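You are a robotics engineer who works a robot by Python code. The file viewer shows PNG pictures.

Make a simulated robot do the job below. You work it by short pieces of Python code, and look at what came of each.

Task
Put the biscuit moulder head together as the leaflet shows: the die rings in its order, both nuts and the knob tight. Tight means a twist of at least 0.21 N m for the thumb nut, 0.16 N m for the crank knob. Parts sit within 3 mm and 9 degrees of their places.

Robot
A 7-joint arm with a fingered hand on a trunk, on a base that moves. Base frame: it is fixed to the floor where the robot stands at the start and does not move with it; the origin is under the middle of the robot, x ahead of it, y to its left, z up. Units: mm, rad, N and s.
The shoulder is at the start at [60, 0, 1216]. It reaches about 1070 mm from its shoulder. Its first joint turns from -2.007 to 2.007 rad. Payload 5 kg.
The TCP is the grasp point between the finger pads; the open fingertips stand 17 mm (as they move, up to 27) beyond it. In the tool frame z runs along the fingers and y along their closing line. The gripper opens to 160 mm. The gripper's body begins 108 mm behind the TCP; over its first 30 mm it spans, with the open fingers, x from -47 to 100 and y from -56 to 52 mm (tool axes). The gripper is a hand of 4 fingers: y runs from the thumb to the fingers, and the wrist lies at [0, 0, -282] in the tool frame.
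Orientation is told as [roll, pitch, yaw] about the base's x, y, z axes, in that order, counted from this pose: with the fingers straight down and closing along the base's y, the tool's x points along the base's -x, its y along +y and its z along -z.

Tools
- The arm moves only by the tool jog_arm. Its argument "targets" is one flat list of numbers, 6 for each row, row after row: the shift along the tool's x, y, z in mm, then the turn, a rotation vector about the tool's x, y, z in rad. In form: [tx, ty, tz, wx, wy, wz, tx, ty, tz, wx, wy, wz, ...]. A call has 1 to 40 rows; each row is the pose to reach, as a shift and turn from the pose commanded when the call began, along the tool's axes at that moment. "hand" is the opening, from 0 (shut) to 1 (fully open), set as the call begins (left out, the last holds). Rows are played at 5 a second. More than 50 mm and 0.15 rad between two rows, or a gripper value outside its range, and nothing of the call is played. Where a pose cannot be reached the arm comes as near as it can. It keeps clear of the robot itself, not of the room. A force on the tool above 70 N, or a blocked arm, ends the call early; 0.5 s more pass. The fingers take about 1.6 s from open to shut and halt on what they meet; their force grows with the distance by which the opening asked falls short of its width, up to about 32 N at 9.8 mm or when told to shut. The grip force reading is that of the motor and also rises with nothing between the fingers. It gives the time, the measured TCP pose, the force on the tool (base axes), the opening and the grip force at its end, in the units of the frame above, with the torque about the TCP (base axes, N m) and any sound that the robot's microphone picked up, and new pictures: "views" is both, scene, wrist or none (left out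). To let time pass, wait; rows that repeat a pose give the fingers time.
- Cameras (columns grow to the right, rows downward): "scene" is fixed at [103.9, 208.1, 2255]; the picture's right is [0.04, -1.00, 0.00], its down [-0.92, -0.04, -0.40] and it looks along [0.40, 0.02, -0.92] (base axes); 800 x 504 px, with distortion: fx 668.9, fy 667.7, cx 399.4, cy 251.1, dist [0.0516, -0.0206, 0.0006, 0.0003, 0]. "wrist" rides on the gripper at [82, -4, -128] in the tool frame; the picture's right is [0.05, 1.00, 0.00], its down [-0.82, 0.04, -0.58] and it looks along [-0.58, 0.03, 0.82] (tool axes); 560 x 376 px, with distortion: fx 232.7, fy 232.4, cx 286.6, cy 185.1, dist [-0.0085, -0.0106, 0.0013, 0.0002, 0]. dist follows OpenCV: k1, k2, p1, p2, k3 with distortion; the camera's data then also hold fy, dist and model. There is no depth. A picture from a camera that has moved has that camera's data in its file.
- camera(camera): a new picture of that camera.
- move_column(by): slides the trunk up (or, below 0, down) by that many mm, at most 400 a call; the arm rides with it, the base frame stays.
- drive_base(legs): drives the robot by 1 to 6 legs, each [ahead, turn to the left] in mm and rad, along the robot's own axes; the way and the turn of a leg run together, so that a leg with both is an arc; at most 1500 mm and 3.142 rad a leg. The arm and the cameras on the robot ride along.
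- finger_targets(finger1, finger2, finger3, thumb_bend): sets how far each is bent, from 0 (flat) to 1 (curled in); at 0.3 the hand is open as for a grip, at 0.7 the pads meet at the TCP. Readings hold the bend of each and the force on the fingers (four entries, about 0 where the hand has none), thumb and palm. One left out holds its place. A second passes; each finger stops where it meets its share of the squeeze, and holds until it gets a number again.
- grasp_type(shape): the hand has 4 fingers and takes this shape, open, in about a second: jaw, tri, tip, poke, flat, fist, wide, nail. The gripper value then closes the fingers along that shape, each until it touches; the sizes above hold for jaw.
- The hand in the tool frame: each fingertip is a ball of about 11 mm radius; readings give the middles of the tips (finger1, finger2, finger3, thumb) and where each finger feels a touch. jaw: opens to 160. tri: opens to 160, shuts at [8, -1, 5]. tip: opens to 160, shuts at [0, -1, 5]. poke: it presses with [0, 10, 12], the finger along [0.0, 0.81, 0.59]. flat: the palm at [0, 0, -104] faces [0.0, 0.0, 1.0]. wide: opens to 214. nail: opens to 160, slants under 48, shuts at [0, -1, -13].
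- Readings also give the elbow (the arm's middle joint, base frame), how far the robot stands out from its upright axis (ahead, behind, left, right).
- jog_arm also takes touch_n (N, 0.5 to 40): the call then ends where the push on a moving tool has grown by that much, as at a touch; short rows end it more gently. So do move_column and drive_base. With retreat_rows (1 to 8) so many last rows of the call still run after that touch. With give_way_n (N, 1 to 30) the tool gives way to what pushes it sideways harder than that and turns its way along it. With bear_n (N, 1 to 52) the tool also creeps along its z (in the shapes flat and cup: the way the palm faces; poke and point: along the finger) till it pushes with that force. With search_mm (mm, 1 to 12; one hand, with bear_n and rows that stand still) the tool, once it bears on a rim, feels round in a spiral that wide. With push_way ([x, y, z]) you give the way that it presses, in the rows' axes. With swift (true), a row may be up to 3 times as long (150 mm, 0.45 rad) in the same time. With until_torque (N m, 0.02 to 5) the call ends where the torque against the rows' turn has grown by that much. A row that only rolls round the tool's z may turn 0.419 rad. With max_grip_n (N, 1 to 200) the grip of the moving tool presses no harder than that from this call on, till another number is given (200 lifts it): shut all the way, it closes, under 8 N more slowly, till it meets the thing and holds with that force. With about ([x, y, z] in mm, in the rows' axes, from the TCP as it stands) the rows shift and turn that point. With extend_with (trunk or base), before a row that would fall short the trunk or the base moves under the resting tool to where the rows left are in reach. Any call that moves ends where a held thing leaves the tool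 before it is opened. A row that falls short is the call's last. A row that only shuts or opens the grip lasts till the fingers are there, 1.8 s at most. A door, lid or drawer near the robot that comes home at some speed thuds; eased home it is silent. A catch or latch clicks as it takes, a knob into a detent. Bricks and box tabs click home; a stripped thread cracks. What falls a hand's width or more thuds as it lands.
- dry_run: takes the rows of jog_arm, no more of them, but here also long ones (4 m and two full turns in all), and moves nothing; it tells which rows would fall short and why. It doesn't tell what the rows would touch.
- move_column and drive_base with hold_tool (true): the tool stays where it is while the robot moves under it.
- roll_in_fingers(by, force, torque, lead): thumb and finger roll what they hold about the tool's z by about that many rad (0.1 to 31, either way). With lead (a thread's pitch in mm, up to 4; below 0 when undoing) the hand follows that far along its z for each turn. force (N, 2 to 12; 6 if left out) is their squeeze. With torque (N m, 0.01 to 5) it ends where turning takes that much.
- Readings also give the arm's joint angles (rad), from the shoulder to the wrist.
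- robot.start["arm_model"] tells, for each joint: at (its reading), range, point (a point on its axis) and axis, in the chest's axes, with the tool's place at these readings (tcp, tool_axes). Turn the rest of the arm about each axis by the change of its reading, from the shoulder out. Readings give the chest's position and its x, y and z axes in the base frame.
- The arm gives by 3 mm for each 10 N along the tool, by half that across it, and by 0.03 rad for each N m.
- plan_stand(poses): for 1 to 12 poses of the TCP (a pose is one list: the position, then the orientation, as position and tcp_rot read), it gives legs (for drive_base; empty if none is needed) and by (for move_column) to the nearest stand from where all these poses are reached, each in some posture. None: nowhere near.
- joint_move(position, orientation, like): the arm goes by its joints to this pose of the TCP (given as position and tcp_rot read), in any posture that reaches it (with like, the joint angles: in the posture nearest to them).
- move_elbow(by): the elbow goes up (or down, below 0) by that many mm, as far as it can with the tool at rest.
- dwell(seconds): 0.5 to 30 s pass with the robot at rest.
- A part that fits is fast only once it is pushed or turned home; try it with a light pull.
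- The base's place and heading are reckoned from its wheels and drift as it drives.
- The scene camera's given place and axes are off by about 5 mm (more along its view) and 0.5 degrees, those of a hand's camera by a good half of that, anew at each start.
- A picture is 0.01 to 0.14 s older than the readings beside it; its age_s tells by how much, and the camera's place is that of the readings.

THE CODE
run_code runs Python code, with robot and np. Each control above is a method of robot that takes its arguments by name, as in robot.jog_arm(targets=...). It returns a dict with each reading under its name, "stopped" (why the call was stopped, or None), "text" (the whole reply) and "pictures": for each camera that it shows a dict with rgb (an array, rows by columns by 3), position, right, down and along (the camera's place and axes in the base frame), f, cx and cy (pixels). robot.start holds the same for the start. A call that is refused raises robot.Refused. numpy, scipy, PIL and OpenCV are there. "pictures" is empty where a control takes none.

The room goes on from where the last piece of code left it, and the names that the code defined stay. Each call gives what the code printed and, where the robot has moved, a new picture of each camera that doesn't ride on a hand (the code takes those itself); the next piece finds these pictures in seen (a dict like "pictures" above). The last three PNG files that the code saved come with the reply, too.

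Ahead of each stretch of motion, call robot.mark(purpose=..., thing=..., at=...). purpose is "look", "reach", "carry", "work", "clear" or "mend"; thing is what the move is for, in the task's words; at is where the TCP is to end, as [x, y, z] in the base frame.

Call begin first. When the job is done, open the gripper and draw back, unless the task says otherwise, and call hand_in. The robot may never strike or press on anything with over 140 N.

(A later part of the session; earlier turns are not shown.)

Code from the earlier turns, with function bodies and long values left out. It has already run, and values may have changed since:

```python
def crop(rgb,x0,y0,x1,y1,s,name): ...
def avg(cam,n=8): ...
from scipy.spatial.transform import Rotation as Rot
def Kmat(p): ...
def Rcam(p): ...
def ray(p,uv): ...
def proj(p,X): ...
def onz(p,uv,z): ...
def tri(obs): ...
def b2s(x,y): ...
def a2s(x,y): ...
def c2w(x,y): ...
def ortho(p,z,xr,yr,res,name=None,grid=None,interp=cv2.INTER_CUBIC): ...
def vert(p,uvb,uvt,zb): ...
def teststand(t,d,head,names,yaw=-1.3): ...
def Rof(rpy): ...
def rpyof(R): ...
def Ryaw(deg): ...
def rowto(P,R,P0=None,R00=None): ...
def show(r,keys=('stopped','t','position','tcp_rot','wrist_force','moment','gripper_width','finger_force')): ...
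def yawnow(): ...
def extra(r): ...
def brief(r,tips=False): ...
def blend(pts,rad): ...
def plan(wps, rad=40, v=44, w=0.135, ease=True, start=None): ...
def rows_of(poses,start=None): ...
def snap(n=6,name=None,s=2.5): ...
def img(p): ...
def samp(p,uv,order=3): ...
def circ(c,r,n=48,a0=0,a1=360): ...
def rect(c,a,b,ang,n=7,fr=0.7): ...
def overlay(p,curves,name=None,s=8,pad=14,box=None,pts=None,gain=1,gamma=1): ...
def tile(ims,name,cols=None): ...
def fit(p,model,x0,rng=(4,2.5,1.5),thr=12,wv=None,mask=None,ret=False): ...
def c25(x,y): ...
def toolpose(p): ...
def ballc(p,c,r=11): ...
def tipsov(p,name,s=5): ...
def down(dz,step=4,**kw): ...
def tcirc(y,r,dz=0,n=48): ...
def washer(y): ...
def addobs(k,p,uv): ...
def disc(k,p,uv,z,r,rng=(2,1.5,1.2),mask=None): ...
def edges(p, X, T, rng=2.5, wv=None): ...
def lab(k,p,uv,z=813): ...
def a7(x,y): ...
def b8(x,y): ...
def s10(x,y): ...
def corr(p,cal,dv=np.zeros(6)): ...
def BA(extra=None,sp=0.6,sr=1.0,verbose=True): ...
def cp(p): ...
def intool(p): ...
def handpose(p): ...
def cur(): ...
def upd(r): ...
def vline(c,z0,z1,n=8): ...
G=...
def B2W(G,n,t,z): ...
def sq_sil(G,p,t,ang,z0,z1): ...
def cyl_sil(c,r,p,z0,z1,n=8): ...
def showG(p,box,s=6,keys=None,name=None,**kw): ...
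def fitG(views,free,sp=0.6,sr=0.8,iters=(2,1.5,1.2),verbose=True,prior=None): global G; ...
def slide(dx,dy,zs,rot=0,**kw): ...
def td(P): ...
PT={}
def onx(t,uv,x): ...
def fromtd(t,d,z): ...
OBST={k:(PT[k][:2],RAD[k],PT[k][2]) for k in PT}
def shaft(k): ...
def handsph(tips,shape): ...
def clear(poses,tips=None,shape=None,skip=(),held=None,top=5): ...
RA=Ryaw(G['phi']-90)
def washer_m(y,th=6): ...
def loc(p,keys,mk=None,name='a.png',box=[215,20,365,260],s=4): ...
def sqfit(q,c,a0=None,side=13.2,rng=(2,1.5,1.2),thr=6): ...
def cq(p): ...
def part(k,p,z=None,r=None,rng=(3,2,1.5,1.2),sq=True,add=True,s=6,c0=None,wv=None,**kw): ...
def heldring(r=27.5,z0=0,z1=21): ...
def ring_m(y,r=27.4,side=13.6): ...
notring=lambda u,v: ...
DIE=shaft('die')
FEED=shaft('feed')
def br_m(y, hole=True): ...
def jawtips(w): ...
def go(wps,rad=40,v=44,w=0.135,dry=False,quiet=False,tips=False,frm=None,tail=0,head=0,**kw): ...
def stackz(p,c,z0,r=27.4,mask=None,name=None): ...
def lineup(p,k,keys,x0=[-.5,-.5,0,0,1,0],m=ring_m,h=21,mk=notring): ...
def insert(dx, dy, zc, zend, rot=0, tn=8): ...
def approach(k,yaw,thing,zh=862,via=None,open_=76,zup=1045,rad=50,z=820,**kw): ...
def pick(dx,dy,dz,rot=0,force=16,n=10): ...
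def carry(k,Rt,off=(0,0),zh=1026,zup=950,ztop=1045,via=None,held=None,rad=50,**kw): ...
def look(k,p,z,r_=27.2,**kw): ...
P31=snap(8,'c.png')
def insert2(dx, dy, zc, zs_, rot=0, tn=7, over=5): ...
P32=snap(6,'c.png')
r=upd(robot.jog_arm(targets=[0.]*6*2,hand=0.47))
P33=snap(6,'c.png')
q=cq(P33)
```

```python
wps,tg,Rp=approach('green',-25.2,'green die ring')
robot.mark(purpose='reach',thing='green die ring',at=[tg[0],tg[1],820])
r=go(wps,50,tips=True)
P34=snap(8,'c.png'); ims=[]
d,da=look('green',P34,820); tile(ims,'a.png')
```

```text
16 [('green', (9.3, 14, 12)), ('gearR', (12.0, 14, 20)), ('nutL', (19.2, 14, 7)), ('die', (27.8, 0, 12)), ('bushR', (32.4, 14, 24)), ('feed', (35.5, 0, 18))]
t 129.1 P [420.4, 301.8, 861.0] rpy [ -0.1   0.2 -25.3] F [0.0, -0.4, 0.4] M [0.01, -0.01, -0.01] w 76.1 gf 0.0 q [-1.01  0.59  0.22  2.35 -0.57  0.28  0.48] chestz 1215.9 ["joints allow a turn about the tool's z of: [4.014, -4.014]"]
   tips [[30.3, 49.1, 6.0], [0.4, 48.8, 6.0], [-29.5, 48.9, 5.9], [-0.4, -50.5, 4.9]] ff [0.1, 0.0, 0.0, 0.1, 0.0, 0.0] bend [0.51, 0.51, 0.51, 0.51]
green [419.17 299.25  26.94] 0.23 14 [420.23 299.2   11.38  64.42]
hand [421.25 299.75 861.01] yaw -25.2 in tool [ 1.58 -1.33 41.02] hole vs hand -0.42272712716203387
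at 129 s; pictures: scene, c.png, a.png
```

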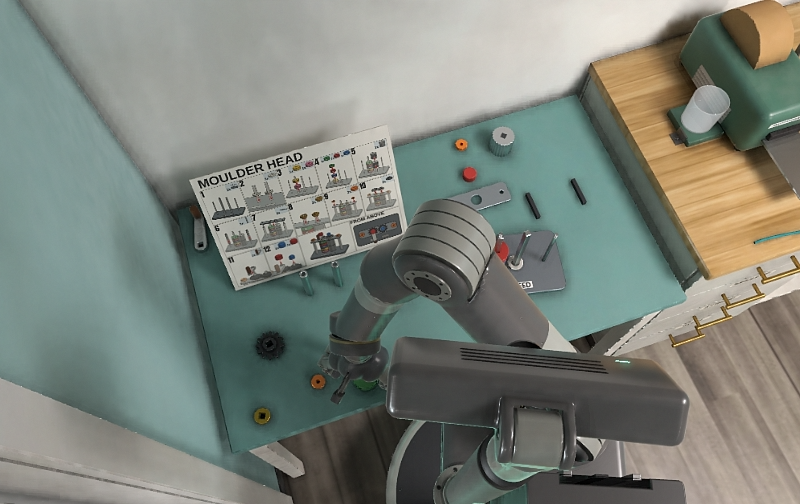

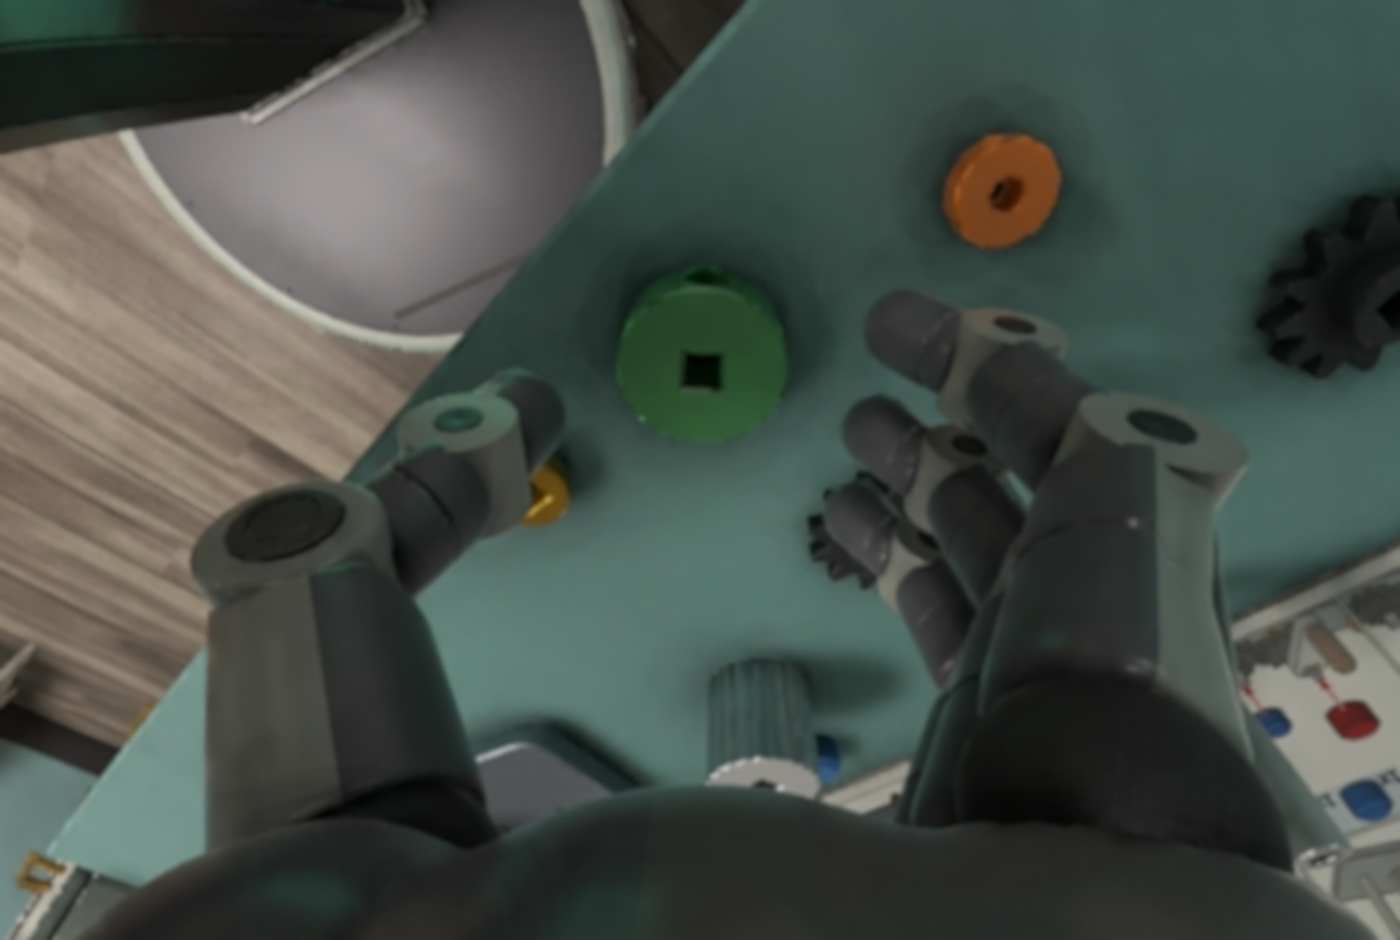

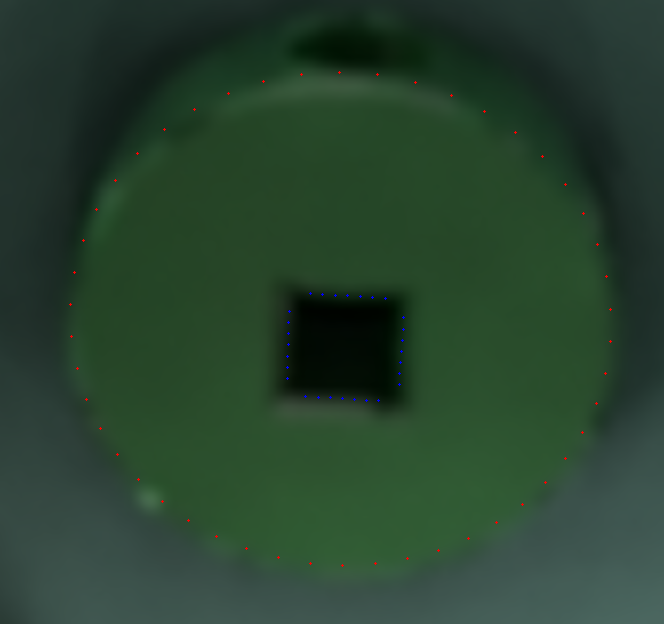

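```python
r=pick(0.4,-0.5,41,0); assert r['finger_force']>8
P35=snap(4)
OBST.pop('green')
robot.mark(purpose='carry',thing='green die ring',at=[DIE[0],DIE[1],930])
r=carry('die',RA,zup=960,off=(0,-.3))
P36=snap(8,'c.png'); G['h0']=105
x,d=lineup(P36,'die',['lDIE','lFEED','PLtop'])
```

```text
t 130.2 P [419.8, 302.5, 819.5] rpy [ -0.1   0.2 -25.3] F [0.6, -0.2, -1.1] M [0.01, 0.02, 0.01] w 76.1 gf 0.0 q [-1.1   0.7   0.12  2.32 -0.57  0.16  0.55] chestz 1215.9 ["joints allow a turn about the tool's z of: [4.189, -4.189]"]
t 133.7 P [419.9, 302.5, 819.4] rpy [  0.    0.2 -25.3] F [0.8, -0.2, 0.2] M [0.02, -0.05, 0.01] w 38.9 gf 10.8 q [-1.1   0.7   0.12  2.32 -0.57  0.16  0.55] chestz 1215.9 ['mean force: [0.0, 0.14, 0.01]', 'touch: [[22.0, 5.8, 5.9], [-0.1, 26.0, 5.7], [-24.1, 17.9, 6.1], [-0.7, -28.6, 4.1]]', "joints allow a turn about the tool's z of: [4.189, -4.189]"]
   tips [[30.4, 9.6, 6.0], [0.5, 34.6, 6.5], [-29.8, 22.8, 5.4], [0.1, -37.9, 4.2]] ff [3.9, 4.4, 5.4, 0.1, 13.2, 0.0] bend [0.71, 0.58, 0.64, 0.57]
14 [('die', (9.0, 13, 46)), ('gearR', (27.6, 0, 20)), ('feed', (33.1, 13, 42)), ('bushR', (40.4, 0, 24)), ('nutL', (45.7, 0, 8))]
t 137.0 P [691.3, 27.9, 1028.2] rpy [ -0.1   0.3 -79.9] F [-0.5, -0.3, 0.5] M [-0.02, -0.07, -0.01] w 38.1 gf 16.1 q [-0.11  0.21  0.07  2.23 -0.23  0.82 -0.2 ] chestz 1215.9 ['touch: [[22.0, 5.0, 5.8], [0.2, 26.1, 6.6], [-24.7, 17.2, 6.5], [0.5, -29.5, 4.3]]', "joints allow a turn about the tool's z of: [5.236, -2.967]"]
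   tips [[30.4, 9.6, 6.0], [0.2, 33.4, 6.4], [-29.8, 22.8, 5.4], [0.1, -37.9, 4.2]] ff [3.9, 5.6, 6.3, 0.1, 13.7, 0.1] bend [0.71, 0.58, 0.64, 0.57]
{}
dv [-0.41  0.42  1.42 -0.39  0.73  0.01] sd [0.3  0.25 0.8 ]
[('lDIE', 28, 0.3), ('lFEED', 16, 0.8), ('PLtop', 10, 0.5)]
in hand [-4.3  -0.72  2.03 -0.25  0.71  2.93] 0.17 75
hand [ 690.84   28.66 1029.04] [ -0.2    0.19 -80.15] shaft in tool [ 0.38 -0.59 46.39]
at 137 s; pictures: scene, c.png, b.png
```

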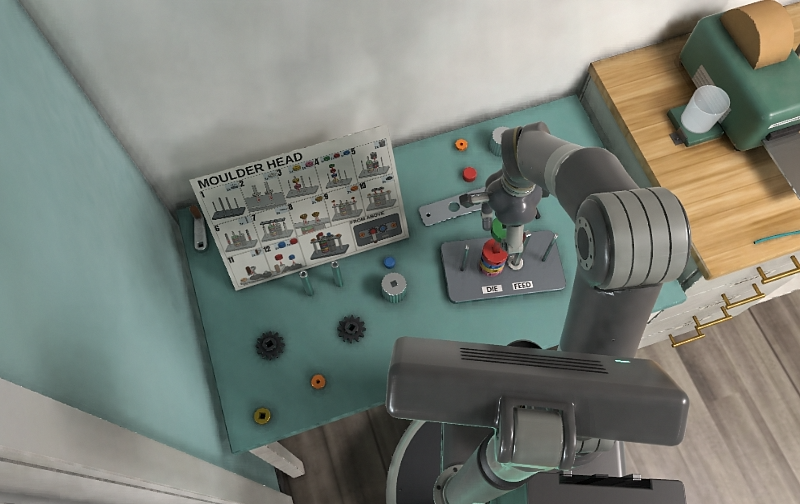

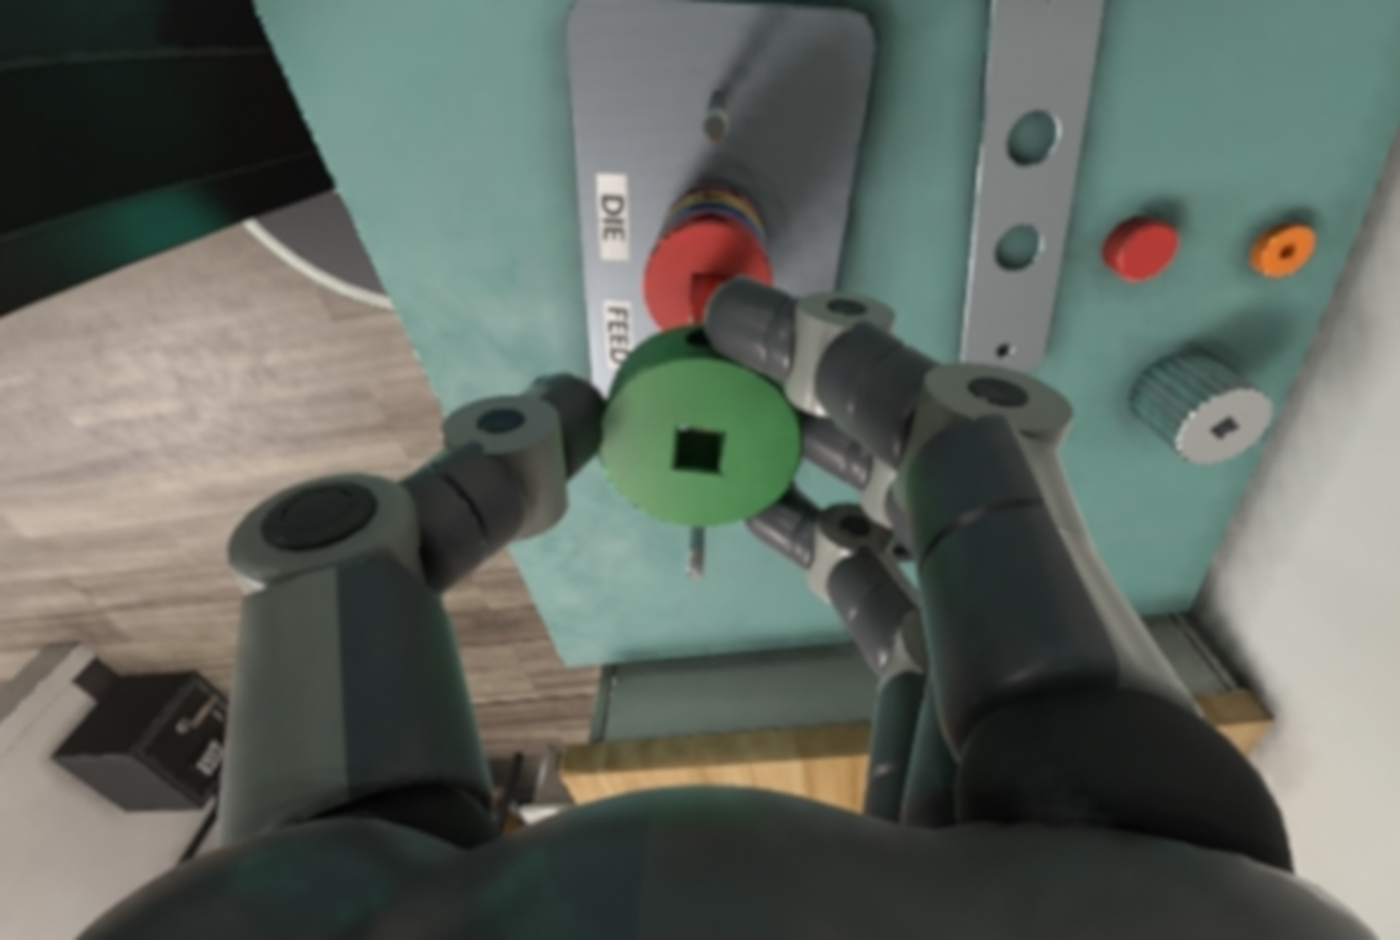

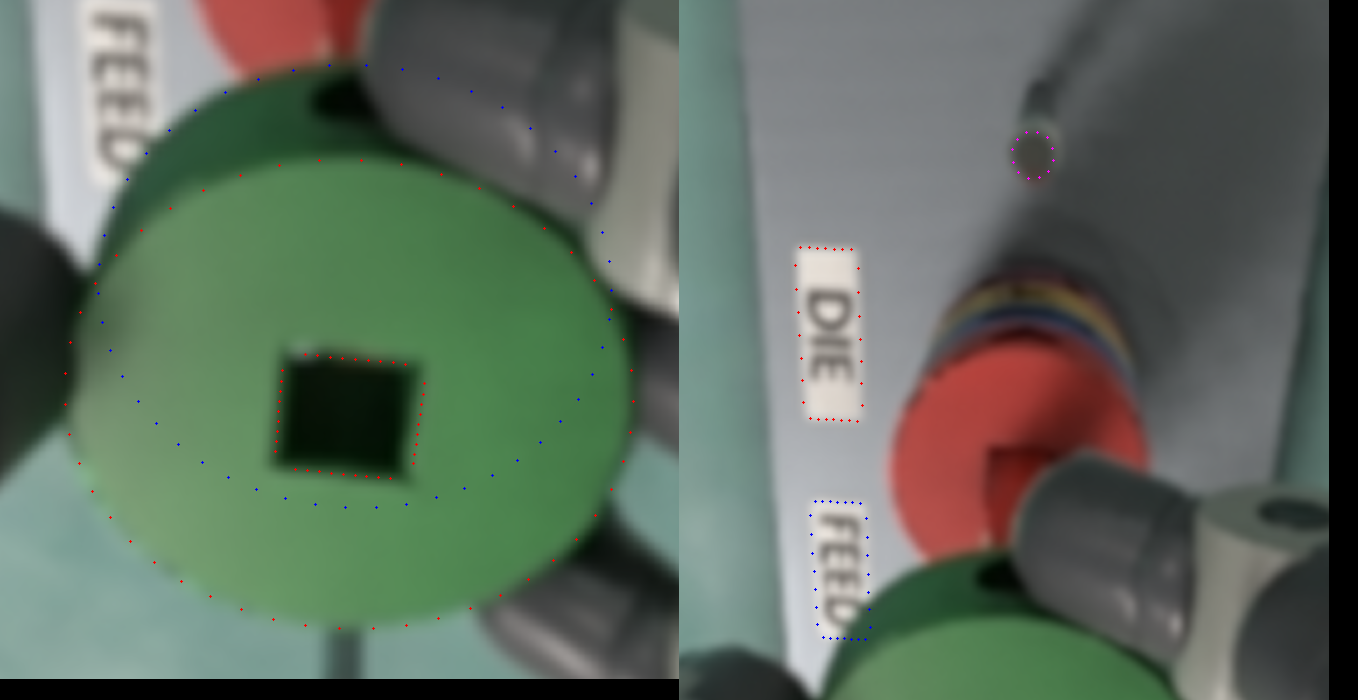

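```python
r=insert2(4.4,0.2,24.5,96.5,rot=-0.045); brief(r,True)
P37=snap(4)
if r['position'][2]<938:
    robot.mark(purpose='clear',thing='green die ring',at=[DIE[0],DIE[1],1030])
    r=upd(robot.jog_arm(targets=[0.]*6*2,hand=0.47)); brief(r)
P38=snap(6,'c.png')
q=cq(P38); overlay(q,[circ([*DIE[:2],z],27.6,72)[0] for z in (819,841,863,885,907,929)],'a.png',8,box=[230,70,335,220]);
```

```text
t 142.3 P [689.9, 34.7, 934.2] rpy [ -0.2  -0.1 -77.1] F [-0.9, 3.0, 0.5] M [0.01, -0.04, 0.02] w 38.6 gf 16.0 q [-0.13  0.42  0.06  2.26 -0.19  0.52 -0.12] chestz 1215.9 ['touch: [[23.2, 6.1, 5.6], [-0.6, 26.2, 6.8], [-24.6, 17.4, 5.7], [-0.7, -27.7, 4.7]]', "joints allow a turn about the tool's z of: [4.887, -3.491]", "stopped in row 24: the force on the tool changed by as much as was asked; the commanded pose now lies on the row's line, as far along as the tool got"]
   tips [[30.4, 9.6, 6.0], [-0.9, 34.8, 6.3], [-29.8, 22.8, 5.4], [0.1, -37.9, 4.2]] ff [5.0, 6.4, 6.0, 0.0, 14.3, 0.0] bend [0.7, 0.58, 0.64, 0.57]
t 143.9 P [689.8, 31.2, 934.2] rpy [ -0.2  -0.1 -77.1] F [0.1, -0.5, 0.4] M [0.01, -0.02, 0.0] w 75.8 gf 0.0 q [-0.13  0.43  0.06  2.26 -0.19  0.53 -0.12] chestz 1215.9 ['mean force: [-0.46, 1.56, 0.47]', "joints allow a turn about the tool's z of: [4.887, -3.491]"]
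at 144 s; pictures: scene, c.png, a.png
```

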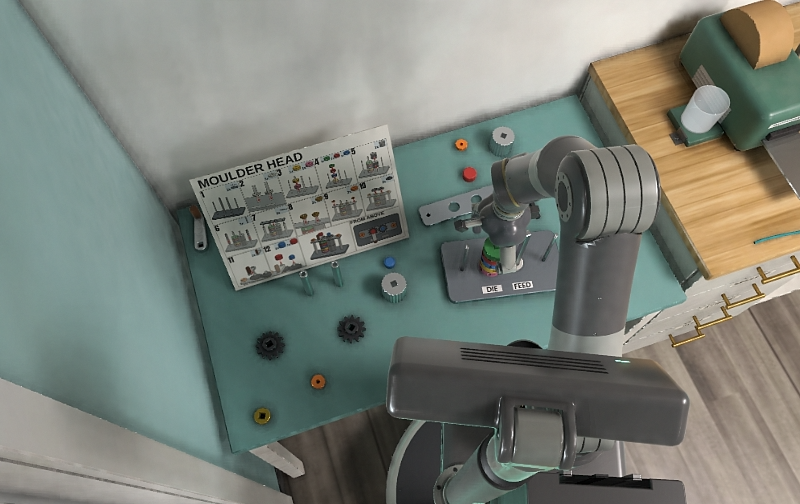

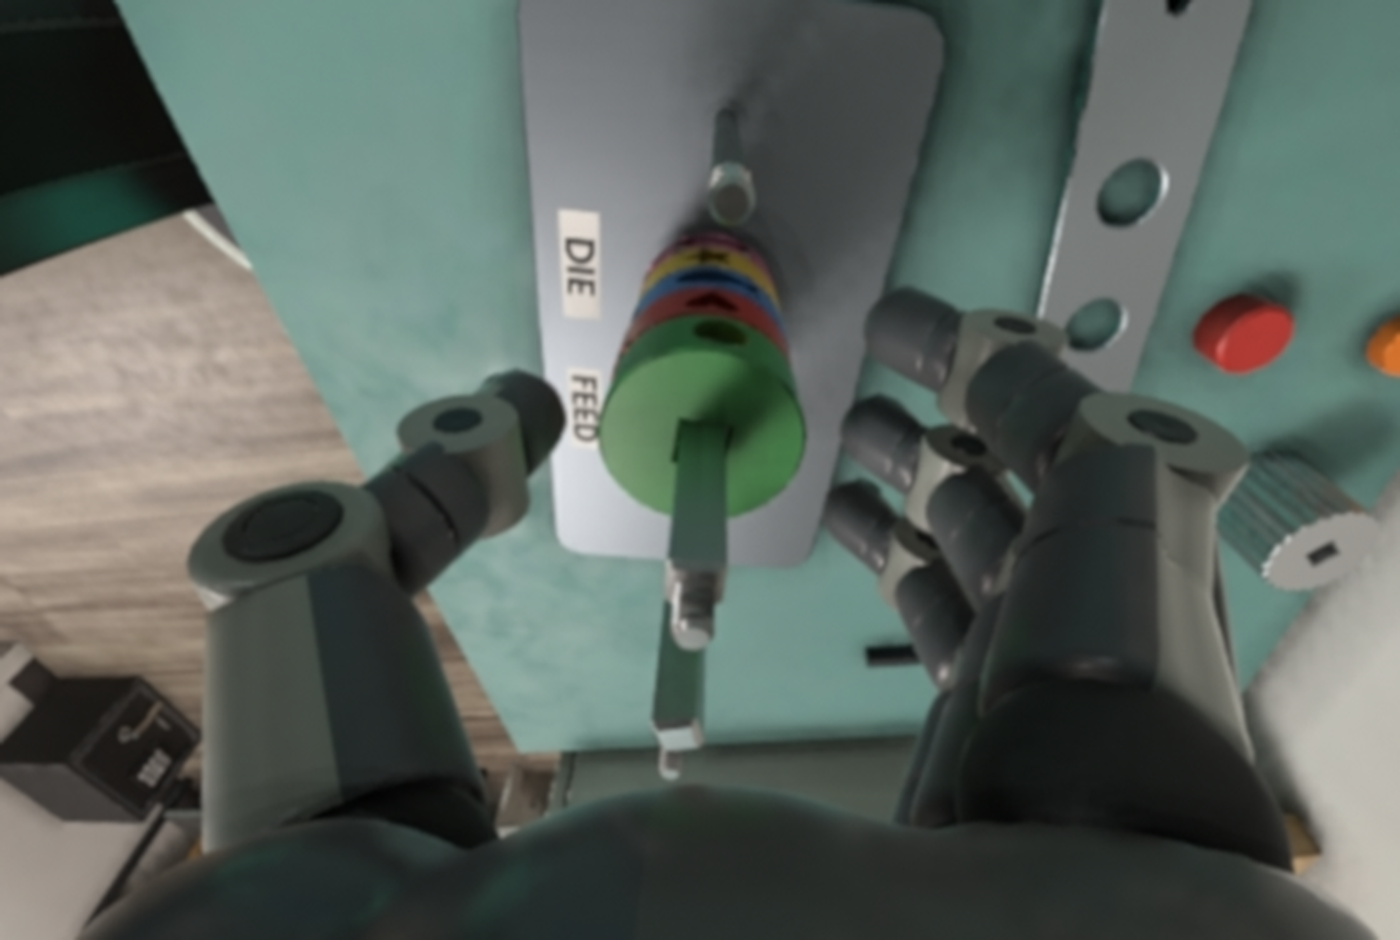

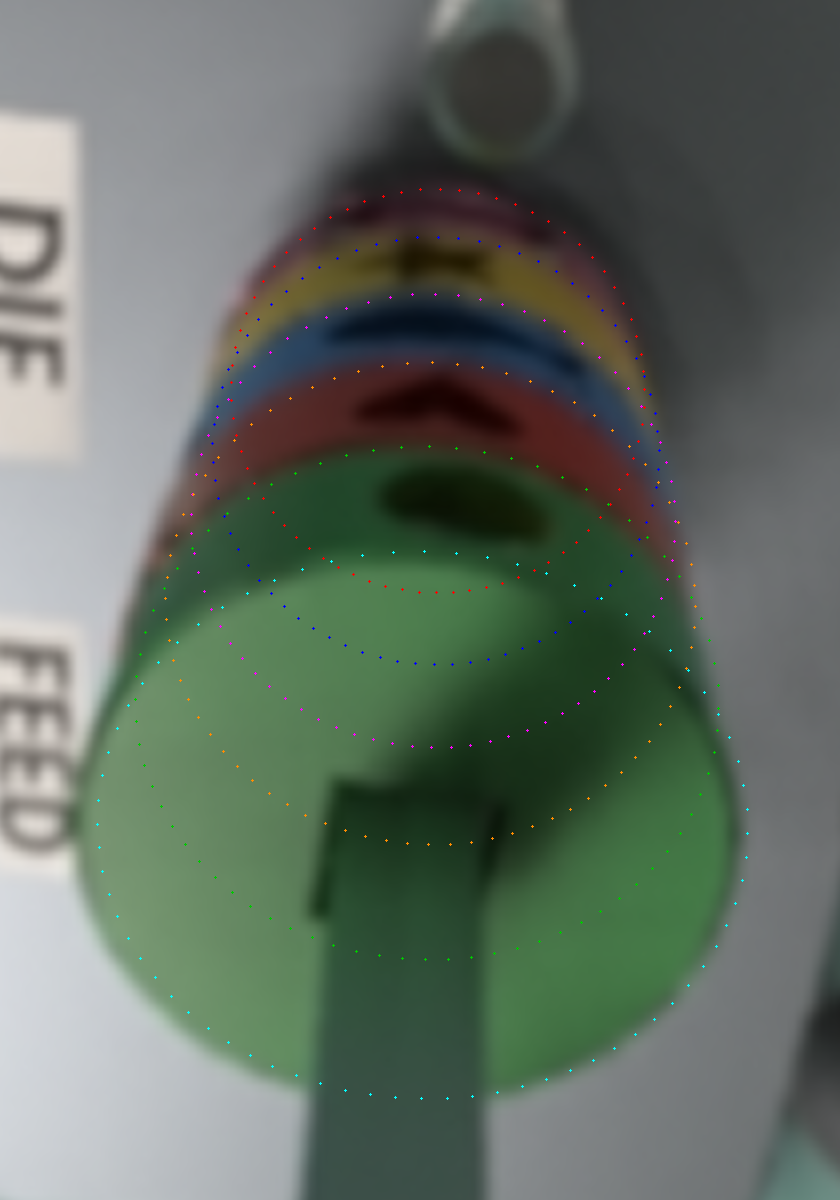

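```python
OBST['stack']=(DIE[:2],28.5,930)
PT['roll1']=np.array([621.5,247.8,854.]); PT['roll2']=np.array([1021.3,0.3,854.])
OBST['roll1']=(PT['roll1'][:2],28,855); OBST['roll2']=(PT['roll2'][:2],28,855)
wps,tg,Rp=approach('roll1',-105.2,'feed roller',zh=897,z=854)
robot.mark(purpose='reach',thing='feed roller',at=[tg[0],tg[1],854])
r=go(wps,50,tips=True)
P39=snap(8,'c.png'); ims=[]
d,da=look('roll1',P39,854,26.8); tile(ims,'a.png')
```

```text
11 [('roll1', (9.6, 9, 12)), ('cap', (21.0, 9, 6)), ('die', (28.8, 0, 12)), ('stack', (40.4, 0, 12)), ('pL', (40.5, 0, 6)), ('feed', (42.6, 0, 18))]
t 146.6 P [622.2, 250.3, 895.8] rpy [  -0.1    0.2 -104.9] F [-0.1, 0.5, -0.1] M [0.0, 0.04, 0.02] w 75.7 gf 0.0 q [-0.64  0.57  0.1   2.15 -0.24  0.49  0.97] chestz 1215.9 ["joints allow a turn about the tool's z of: [3.491, -4.712]"]
   tips [[30.3, 49.6, 5.8], [0.5, 47.6, 5.9], [-30.1, 48.0, 6.1], [0.2, -50.2, 4.1]] ff [0.1, 0.1, 0.1, 0.1, 0.1, 0.0] bend [0.51, 0.51, 0.51, 0.51]
roll1 [622.64 250.19  26.4 ] 0.61 48 [622.71 250.02  12.86  29.95]
hand [620.71 250.21 895.56] yaw -105.0 in tool [ 0.37  2.03 41.56] hole vs hand 44.909447637124
at 147 s; pictures: scene, c.png, a.png
```

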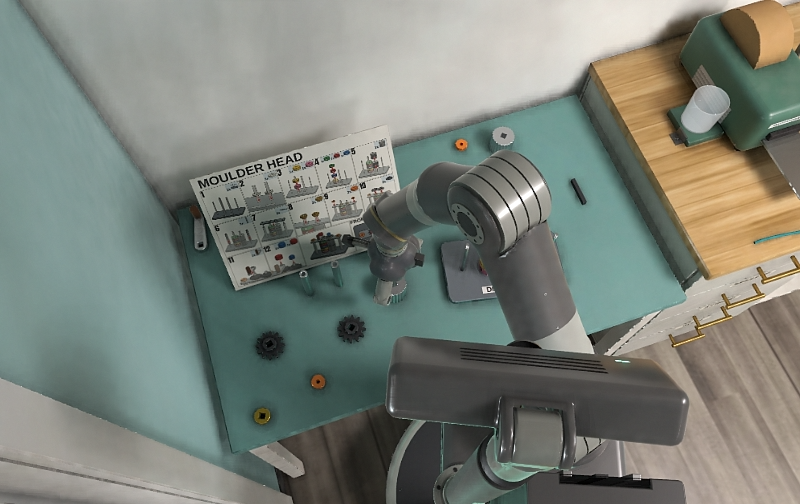

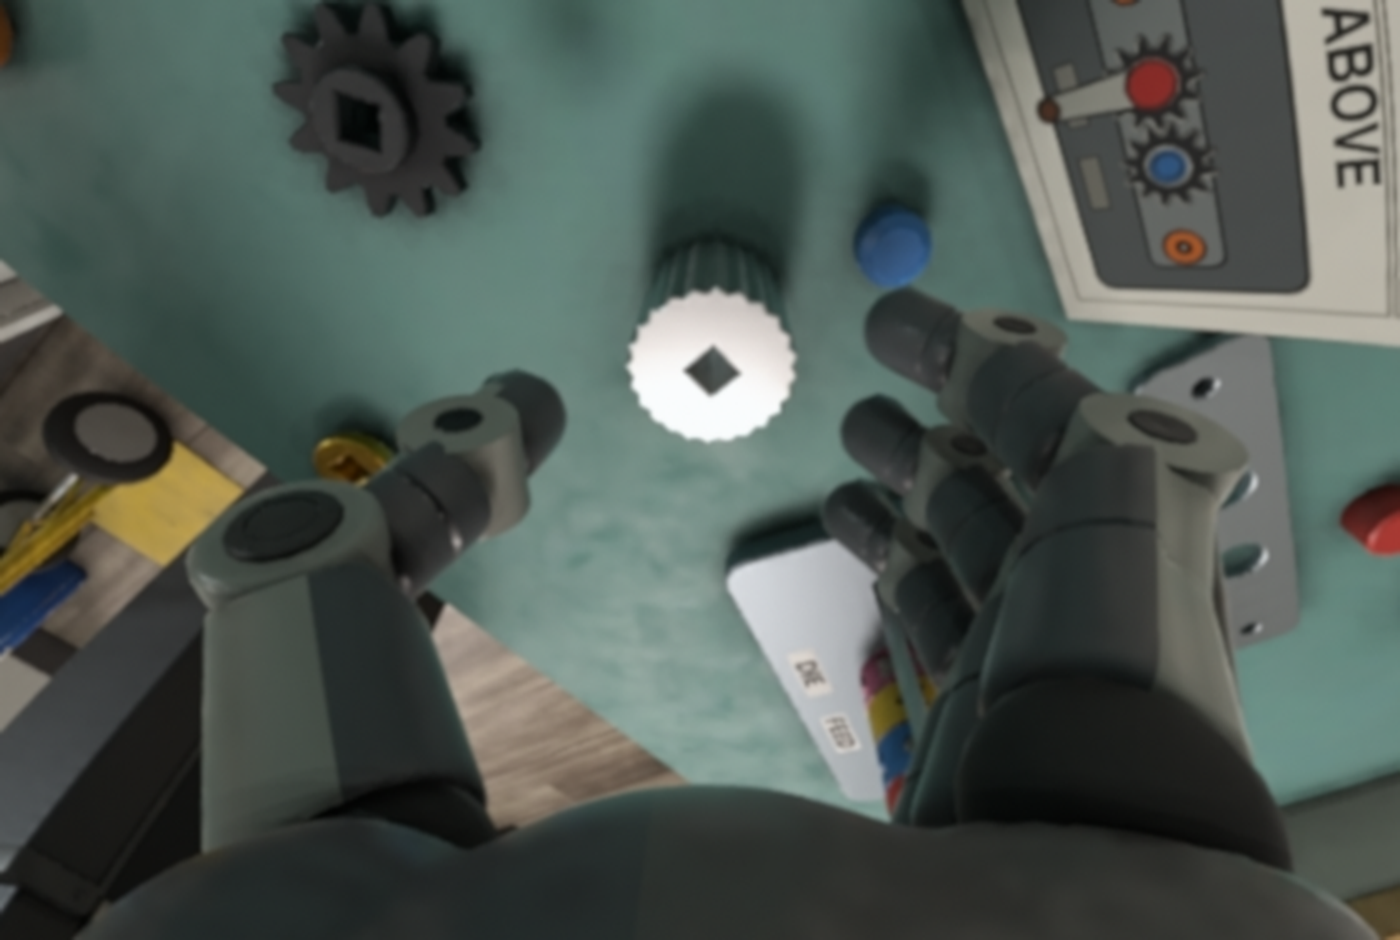

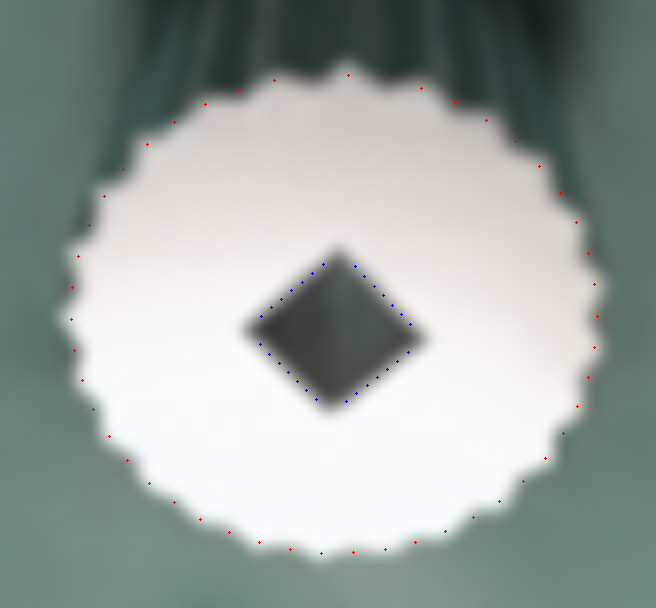

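```python
ims=[]; part('gearR',P39,z=823,r=15,rng=(5,3,2,1.5),thr=3); part('cap',P39,z=816,r=11,sq=False,rng=(5,3,2,1.5),thr=3)
r=pick(-0.2,2.4,43,0,force=20); assert r['finger_force']>8
P40=snap(6,'a.png')
def roll_m(y,r=26.6,side=13.3): return ring_m(y,r,side)
t=intool(P40); x,res,n=fit(t,lambda y:roll_m([y[0],y[1],y[2],0,0,y[3]]),[0,0,-1,45],rng=(3,2,1.5,1.2),thr=8); print(x,res,n)
OBST.pop('roll1')
RF=Ryaw(-110.5)
robot.mark(purpose='carry',thing='feed roller',at=[FEED[0],FEED[1],894])
P,Rc=cur()
r=carry('feed',RF,zup=1030,off=(x[0],x[1]),ztop=1075,zh=1048,held=heldring(27.5,-1,54))
P41=snap(8,'c.png')
showG(P41,[200,0,380,260],5,name='b.png');
```

```text
gearR [532.04 338.54  14.08] 0.21 48 [531.89 338.64  12.62  61.6 ]
cap [690.69 264.35  12.61] 0.14 44 None
t 147.9 P [623.4, 248.0, 854.1] rpy [  -0.1    0.2 -104.9] F [-0.2, -1.0, 0.4] M [0.0, -0.01, -0.02] w 75.7 gf 0.2 q [-0.65  0.67  0.08  2.13 -0.23  0.39  1.  ] chestz 1215.9 ["joints allow a turn about the tool's z of: [3.491, -4.712]"]
t 151.4 P [623.8, 249.4, 852.7] rpy [  -0.1    0.2 -104.9] F [-0.5, 0.6, 0.0] M [0.0, -0.01, 0.0] w 37.2 gf 14.3 q [-0.65  0.67  0.07  2.13 -0.23  0.39  1.  ] chestz 1215.9 ['mean force: [0.0, 0.11, 0.06]', 'touch: [[22.3, 7.7, 6.3], [0.6, 23.5, 5.4], [-23.2, 13.1, 5.6], [0.3, -28.6, 4.4]]', "joints allow a turn about the tool's z of: [3.491, -4.712]"]
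   tips [[30.2, 11.9, 7.0], [0.0, 32.5, 6.5], [-29.9, 18.2, 6.4], [0.0, -38.2, 4.5]] ff [6.4, 3.2, 4.7, 0.0, 13.2, 0.1] bend [0.69, 0.59, 0.67, 0.57]
[-0.74 -1.74  1.71 42.96] 0.3097268291748341 82
13 [('feed', (11.0, 12, 46)), ('die', (21.3, 11, 45)), ('cap', (27.9, 0, 39)), ('pL', (47.2, 7, 41)), ('pR', (52.1, 12, 41))]
t 154.5 P [702.7, -30.5, 1049.3] rpy [  -0.1    0.1 -110.6] F [-0.2, -0.3, -2.3] M [-0.02, 0.0, -0.01] w 37.1 gf 19.6 q [-0.14  0.18 -0.12  2.2  -0.2   0.88  0.13] chestz 1215.9 ['touch: [[23.6, 7.9, 5.5], [0.1, 25.5, 6.2], [-22.9, 12.7, 5.9], [-0.1, -29.3, 4.2]]', "joints allow a turn about the tool's z of: [2.967, -3.316]"]
   tips [[30.1, 11.3, 6.5], [0.0, 32.5, 6.5], [-29.9, 18.2, 6.4], [0.2, -38.0, 4.1]] ff [8.3, 4.7, 6.6, 0.0, 16.4, 0.0] bend [0.69, 0.59, 0.67, 0.57]
at 154 s; pictures: scene, a.png, c.png, b.png
```

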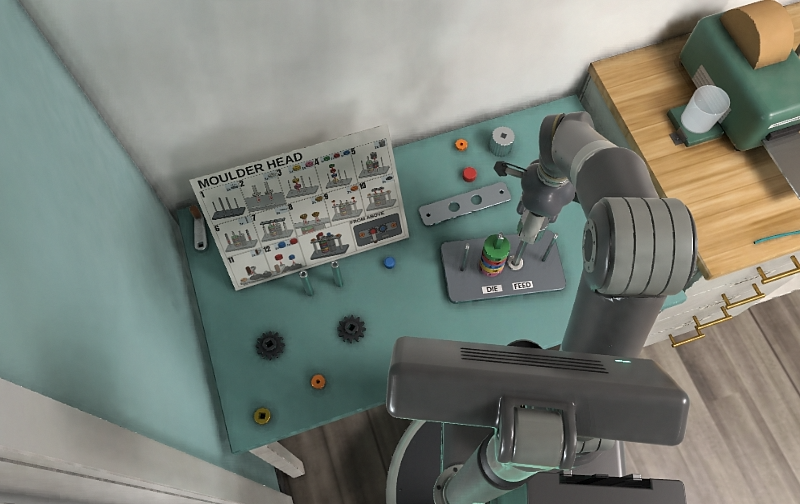

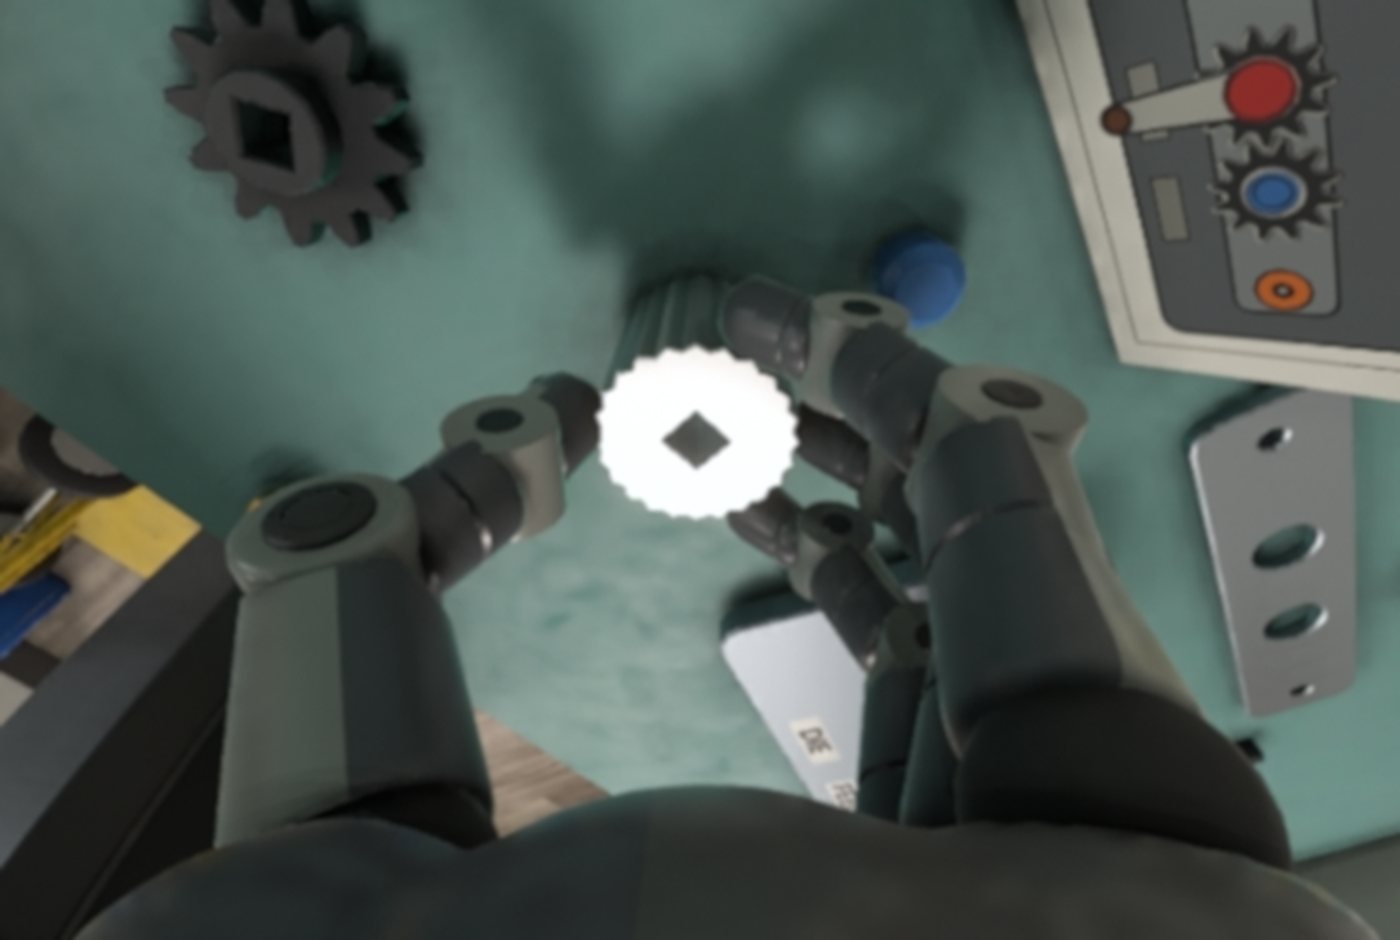

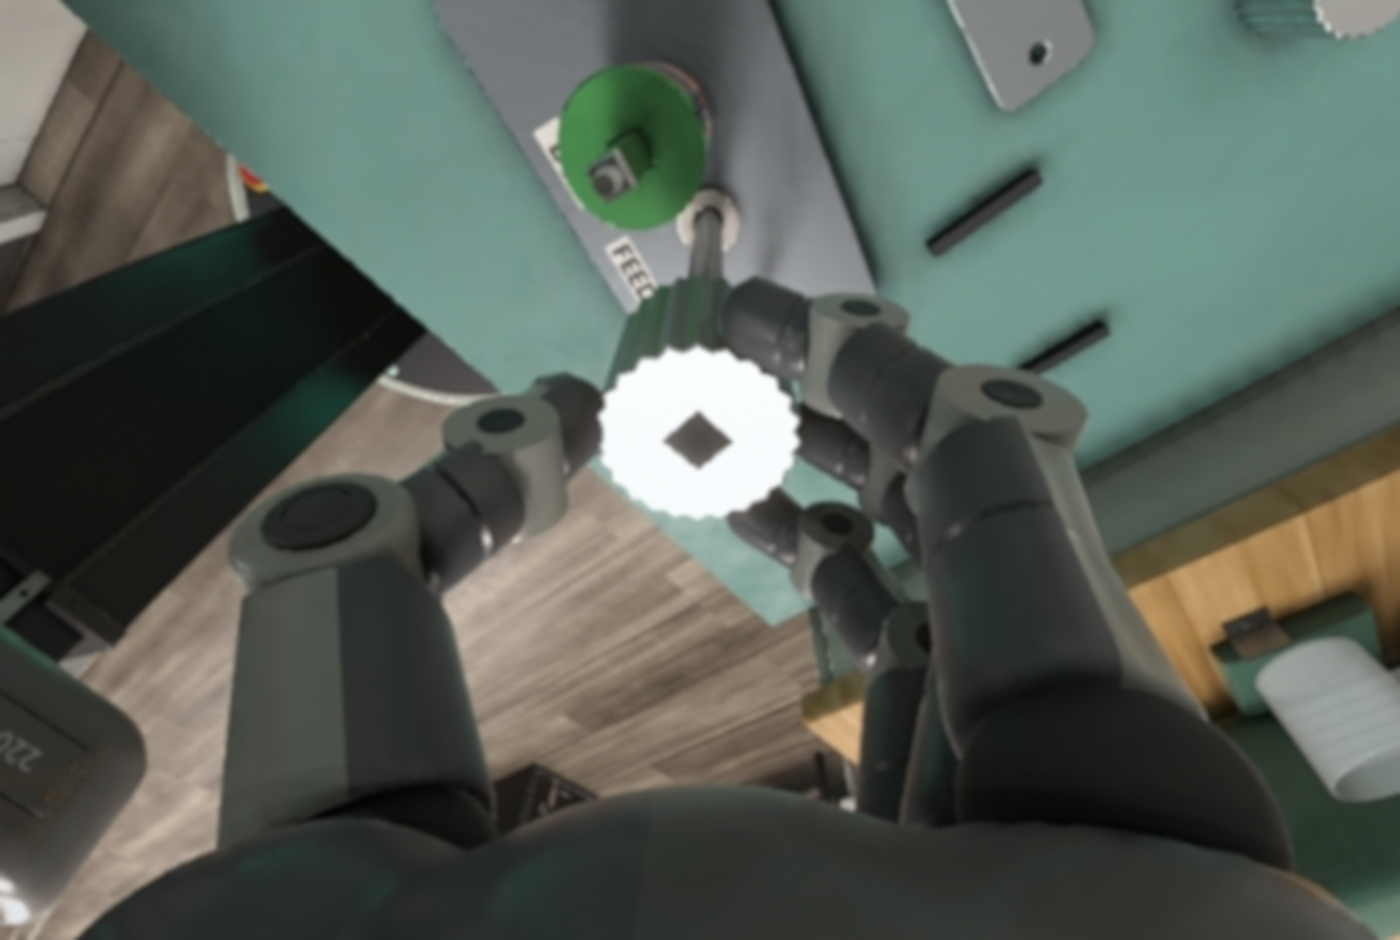

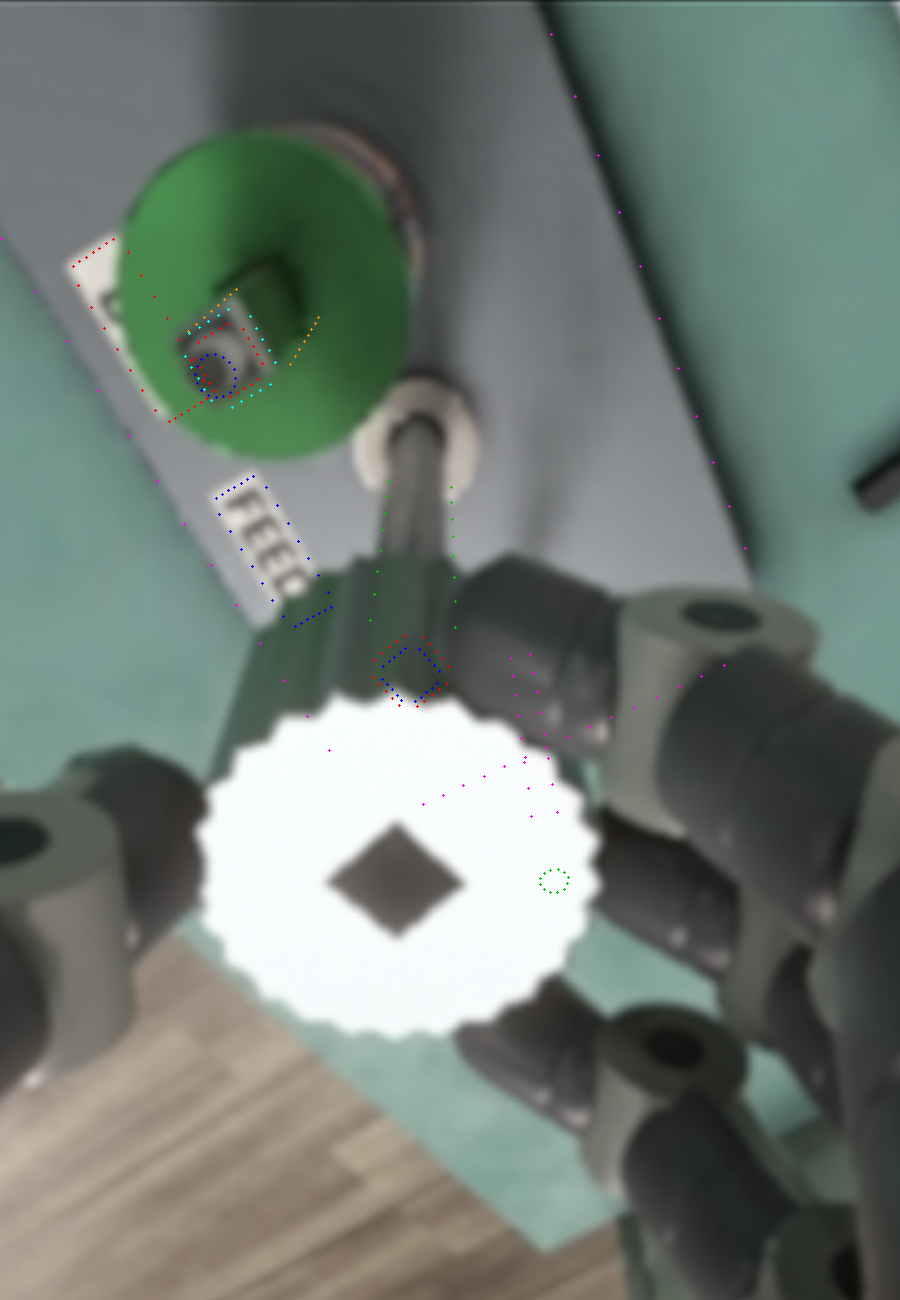

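```python
mk=lambda u,v:(v<108)|((u<258)&(v<121))
fitG([(P41,['lFEED','stud','Dtop','Fsil'],mk)],[],sp=1.0,sr=0.8,iters=(2.5,1.5,1.2)); Ph,Rh=handpose(P41)
def roll2_m(y,r=26.6):
    A=ring_m(y,r,13.3); B=tcirc(y,27,55,72); a=np.arange(72)*5.; m=(a>295)|(a<5)
    R=Rot.from_rotvec([np.radians(y[3]),np.radians(y[4]),0]); z=np.linspace(12,45,10); an=np.radians(-72)
    C=np.array(y[:3])+R.apply(np.c_[np.full(10,27.3*np.cos(an)),np.full(10,27.3*np.sin(an)),z])
    return np.vstack([A[0],B[0][m],C]),np.vstack([A[1],B[1][m],np.tile(R.apply([0,0,1.]),(10,1))])
ims=[]
for p in (P40,P41):
    t=intool(p); x,res,n=fit(t,roll2_m,[-.7,-1.7,1,0,0,43],rng=(3,2,1.5,1.2),thr=5); print(x,res,n,'bottom',tcirc(x,0,55)[0][0]); ims.append(overlay(t,[roll2_m(x)[0],tcirc(x,27,55)[0]],None,6,pad=8))
ims.append(showG(P41,[220,50,310,130],6,keys=['lFEED','stud','Dtop','Fsil']))
tile(ims,'b.png')
print(Ph,np.degrees(rpyof(Rh)),Rh.T@(FEED-Ph))
```

```text
{}
dv [ 0.82 -0.93  0.2  -1.34  0.03  0.2 ] sd [0.26 0.25 0.88]
[('lFEED', 17, 0.7), ('stud', 15, 0.3), ('Dtop', 17, 0.7), ('Fsil', 8, 0.9)]
[-0.89 -1.77  1.97  0.67 -0.81 43.32] 0.3137080078809296 101 bottom [-1.67 -2.42 56.96]
[-0.86 -1.37  1.93  0.68 -0.49 43.08] 0.3154261673495571 103 bottom [-1.33 -2.02 56.92]
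[ 701.04  -30.99 1046.95] [  -0.14   -0.04 -110.79] [ 2.61 -1.77 65.66]
at 154 s; pictures: b.png
```

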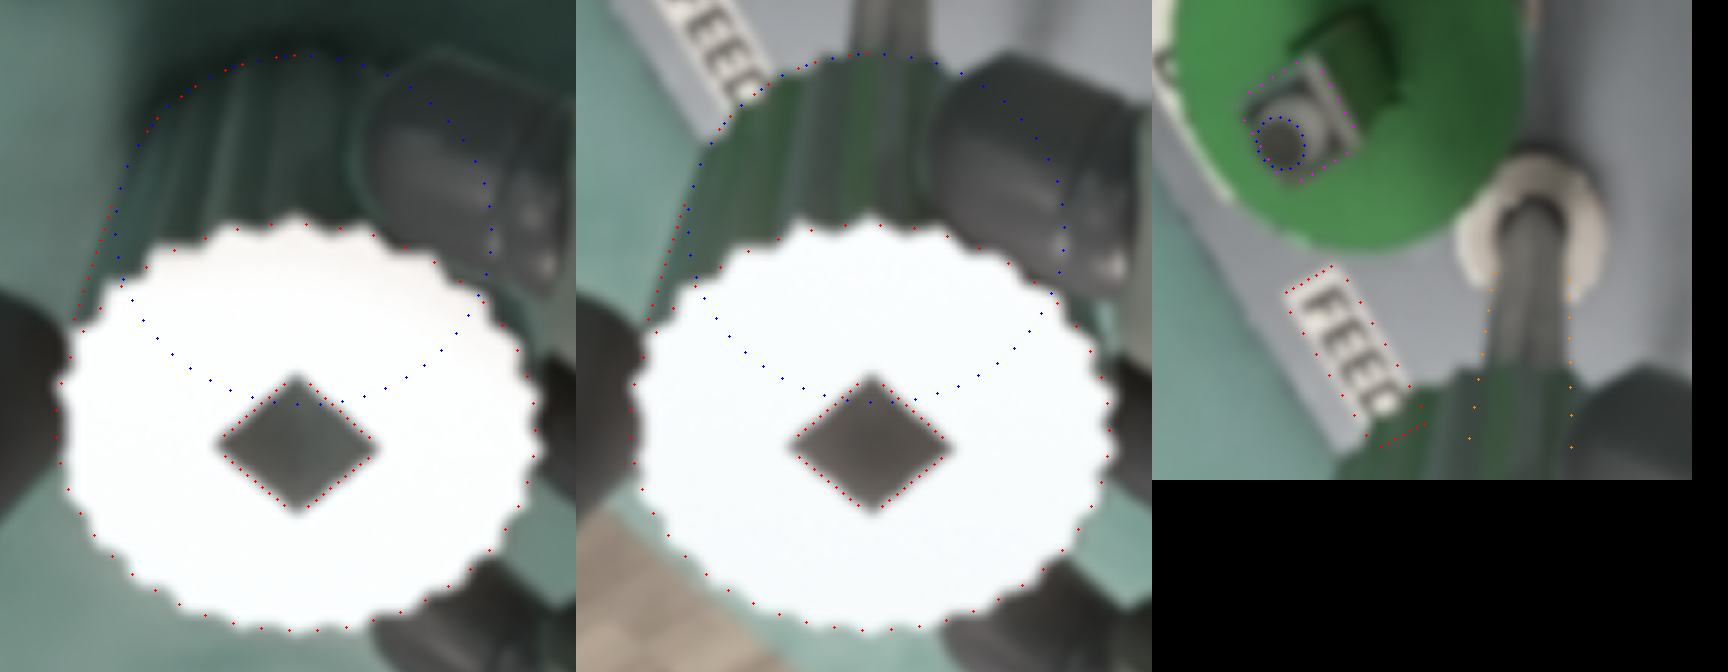

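```python
rows=[]
zs=[1,3.5,6,8.5,11,13.5,17]+list(np.arange(22,151,5))+[151]
r=slide(3.7,0.2,zs,0.02,touch_n=8); brief(r,True)
P42=snap(6,'c.png')
```

```text
t 161.7 P [702.7, -25.8, 898.7] rpy [  -0.2    0.  -111.8] F [-3.7, -2.8, -2.3] M [0.0, -0.03, 0.03] w 36.9 gf 20.0 q [-0.1   0.52 -0.07  2.24 -0.01  0.44  0.22] chestz 1215.9 ['touch: [[23.1, 7.0, 6.7], [0.4, 25.4, 6.5], [-24.8, 12.2, 6.2], [0.3, -28.9, 3.6]]', "joints allow a turn about the tool's z of: [4.189, -4.014]"]
   tips [[31.0, 12.6, 7.3], [0.0, 32.5, 6.5], [-29.8, 15.9, 5.2], [0.2, -38.0, 4.1]] ff [7.4, 5.1, 8.8, 0.0, 18.6, 0.0] bend [0.69, 0.59, 0.67, 0.57]
at 162 s; pictures: scene, c.png
```

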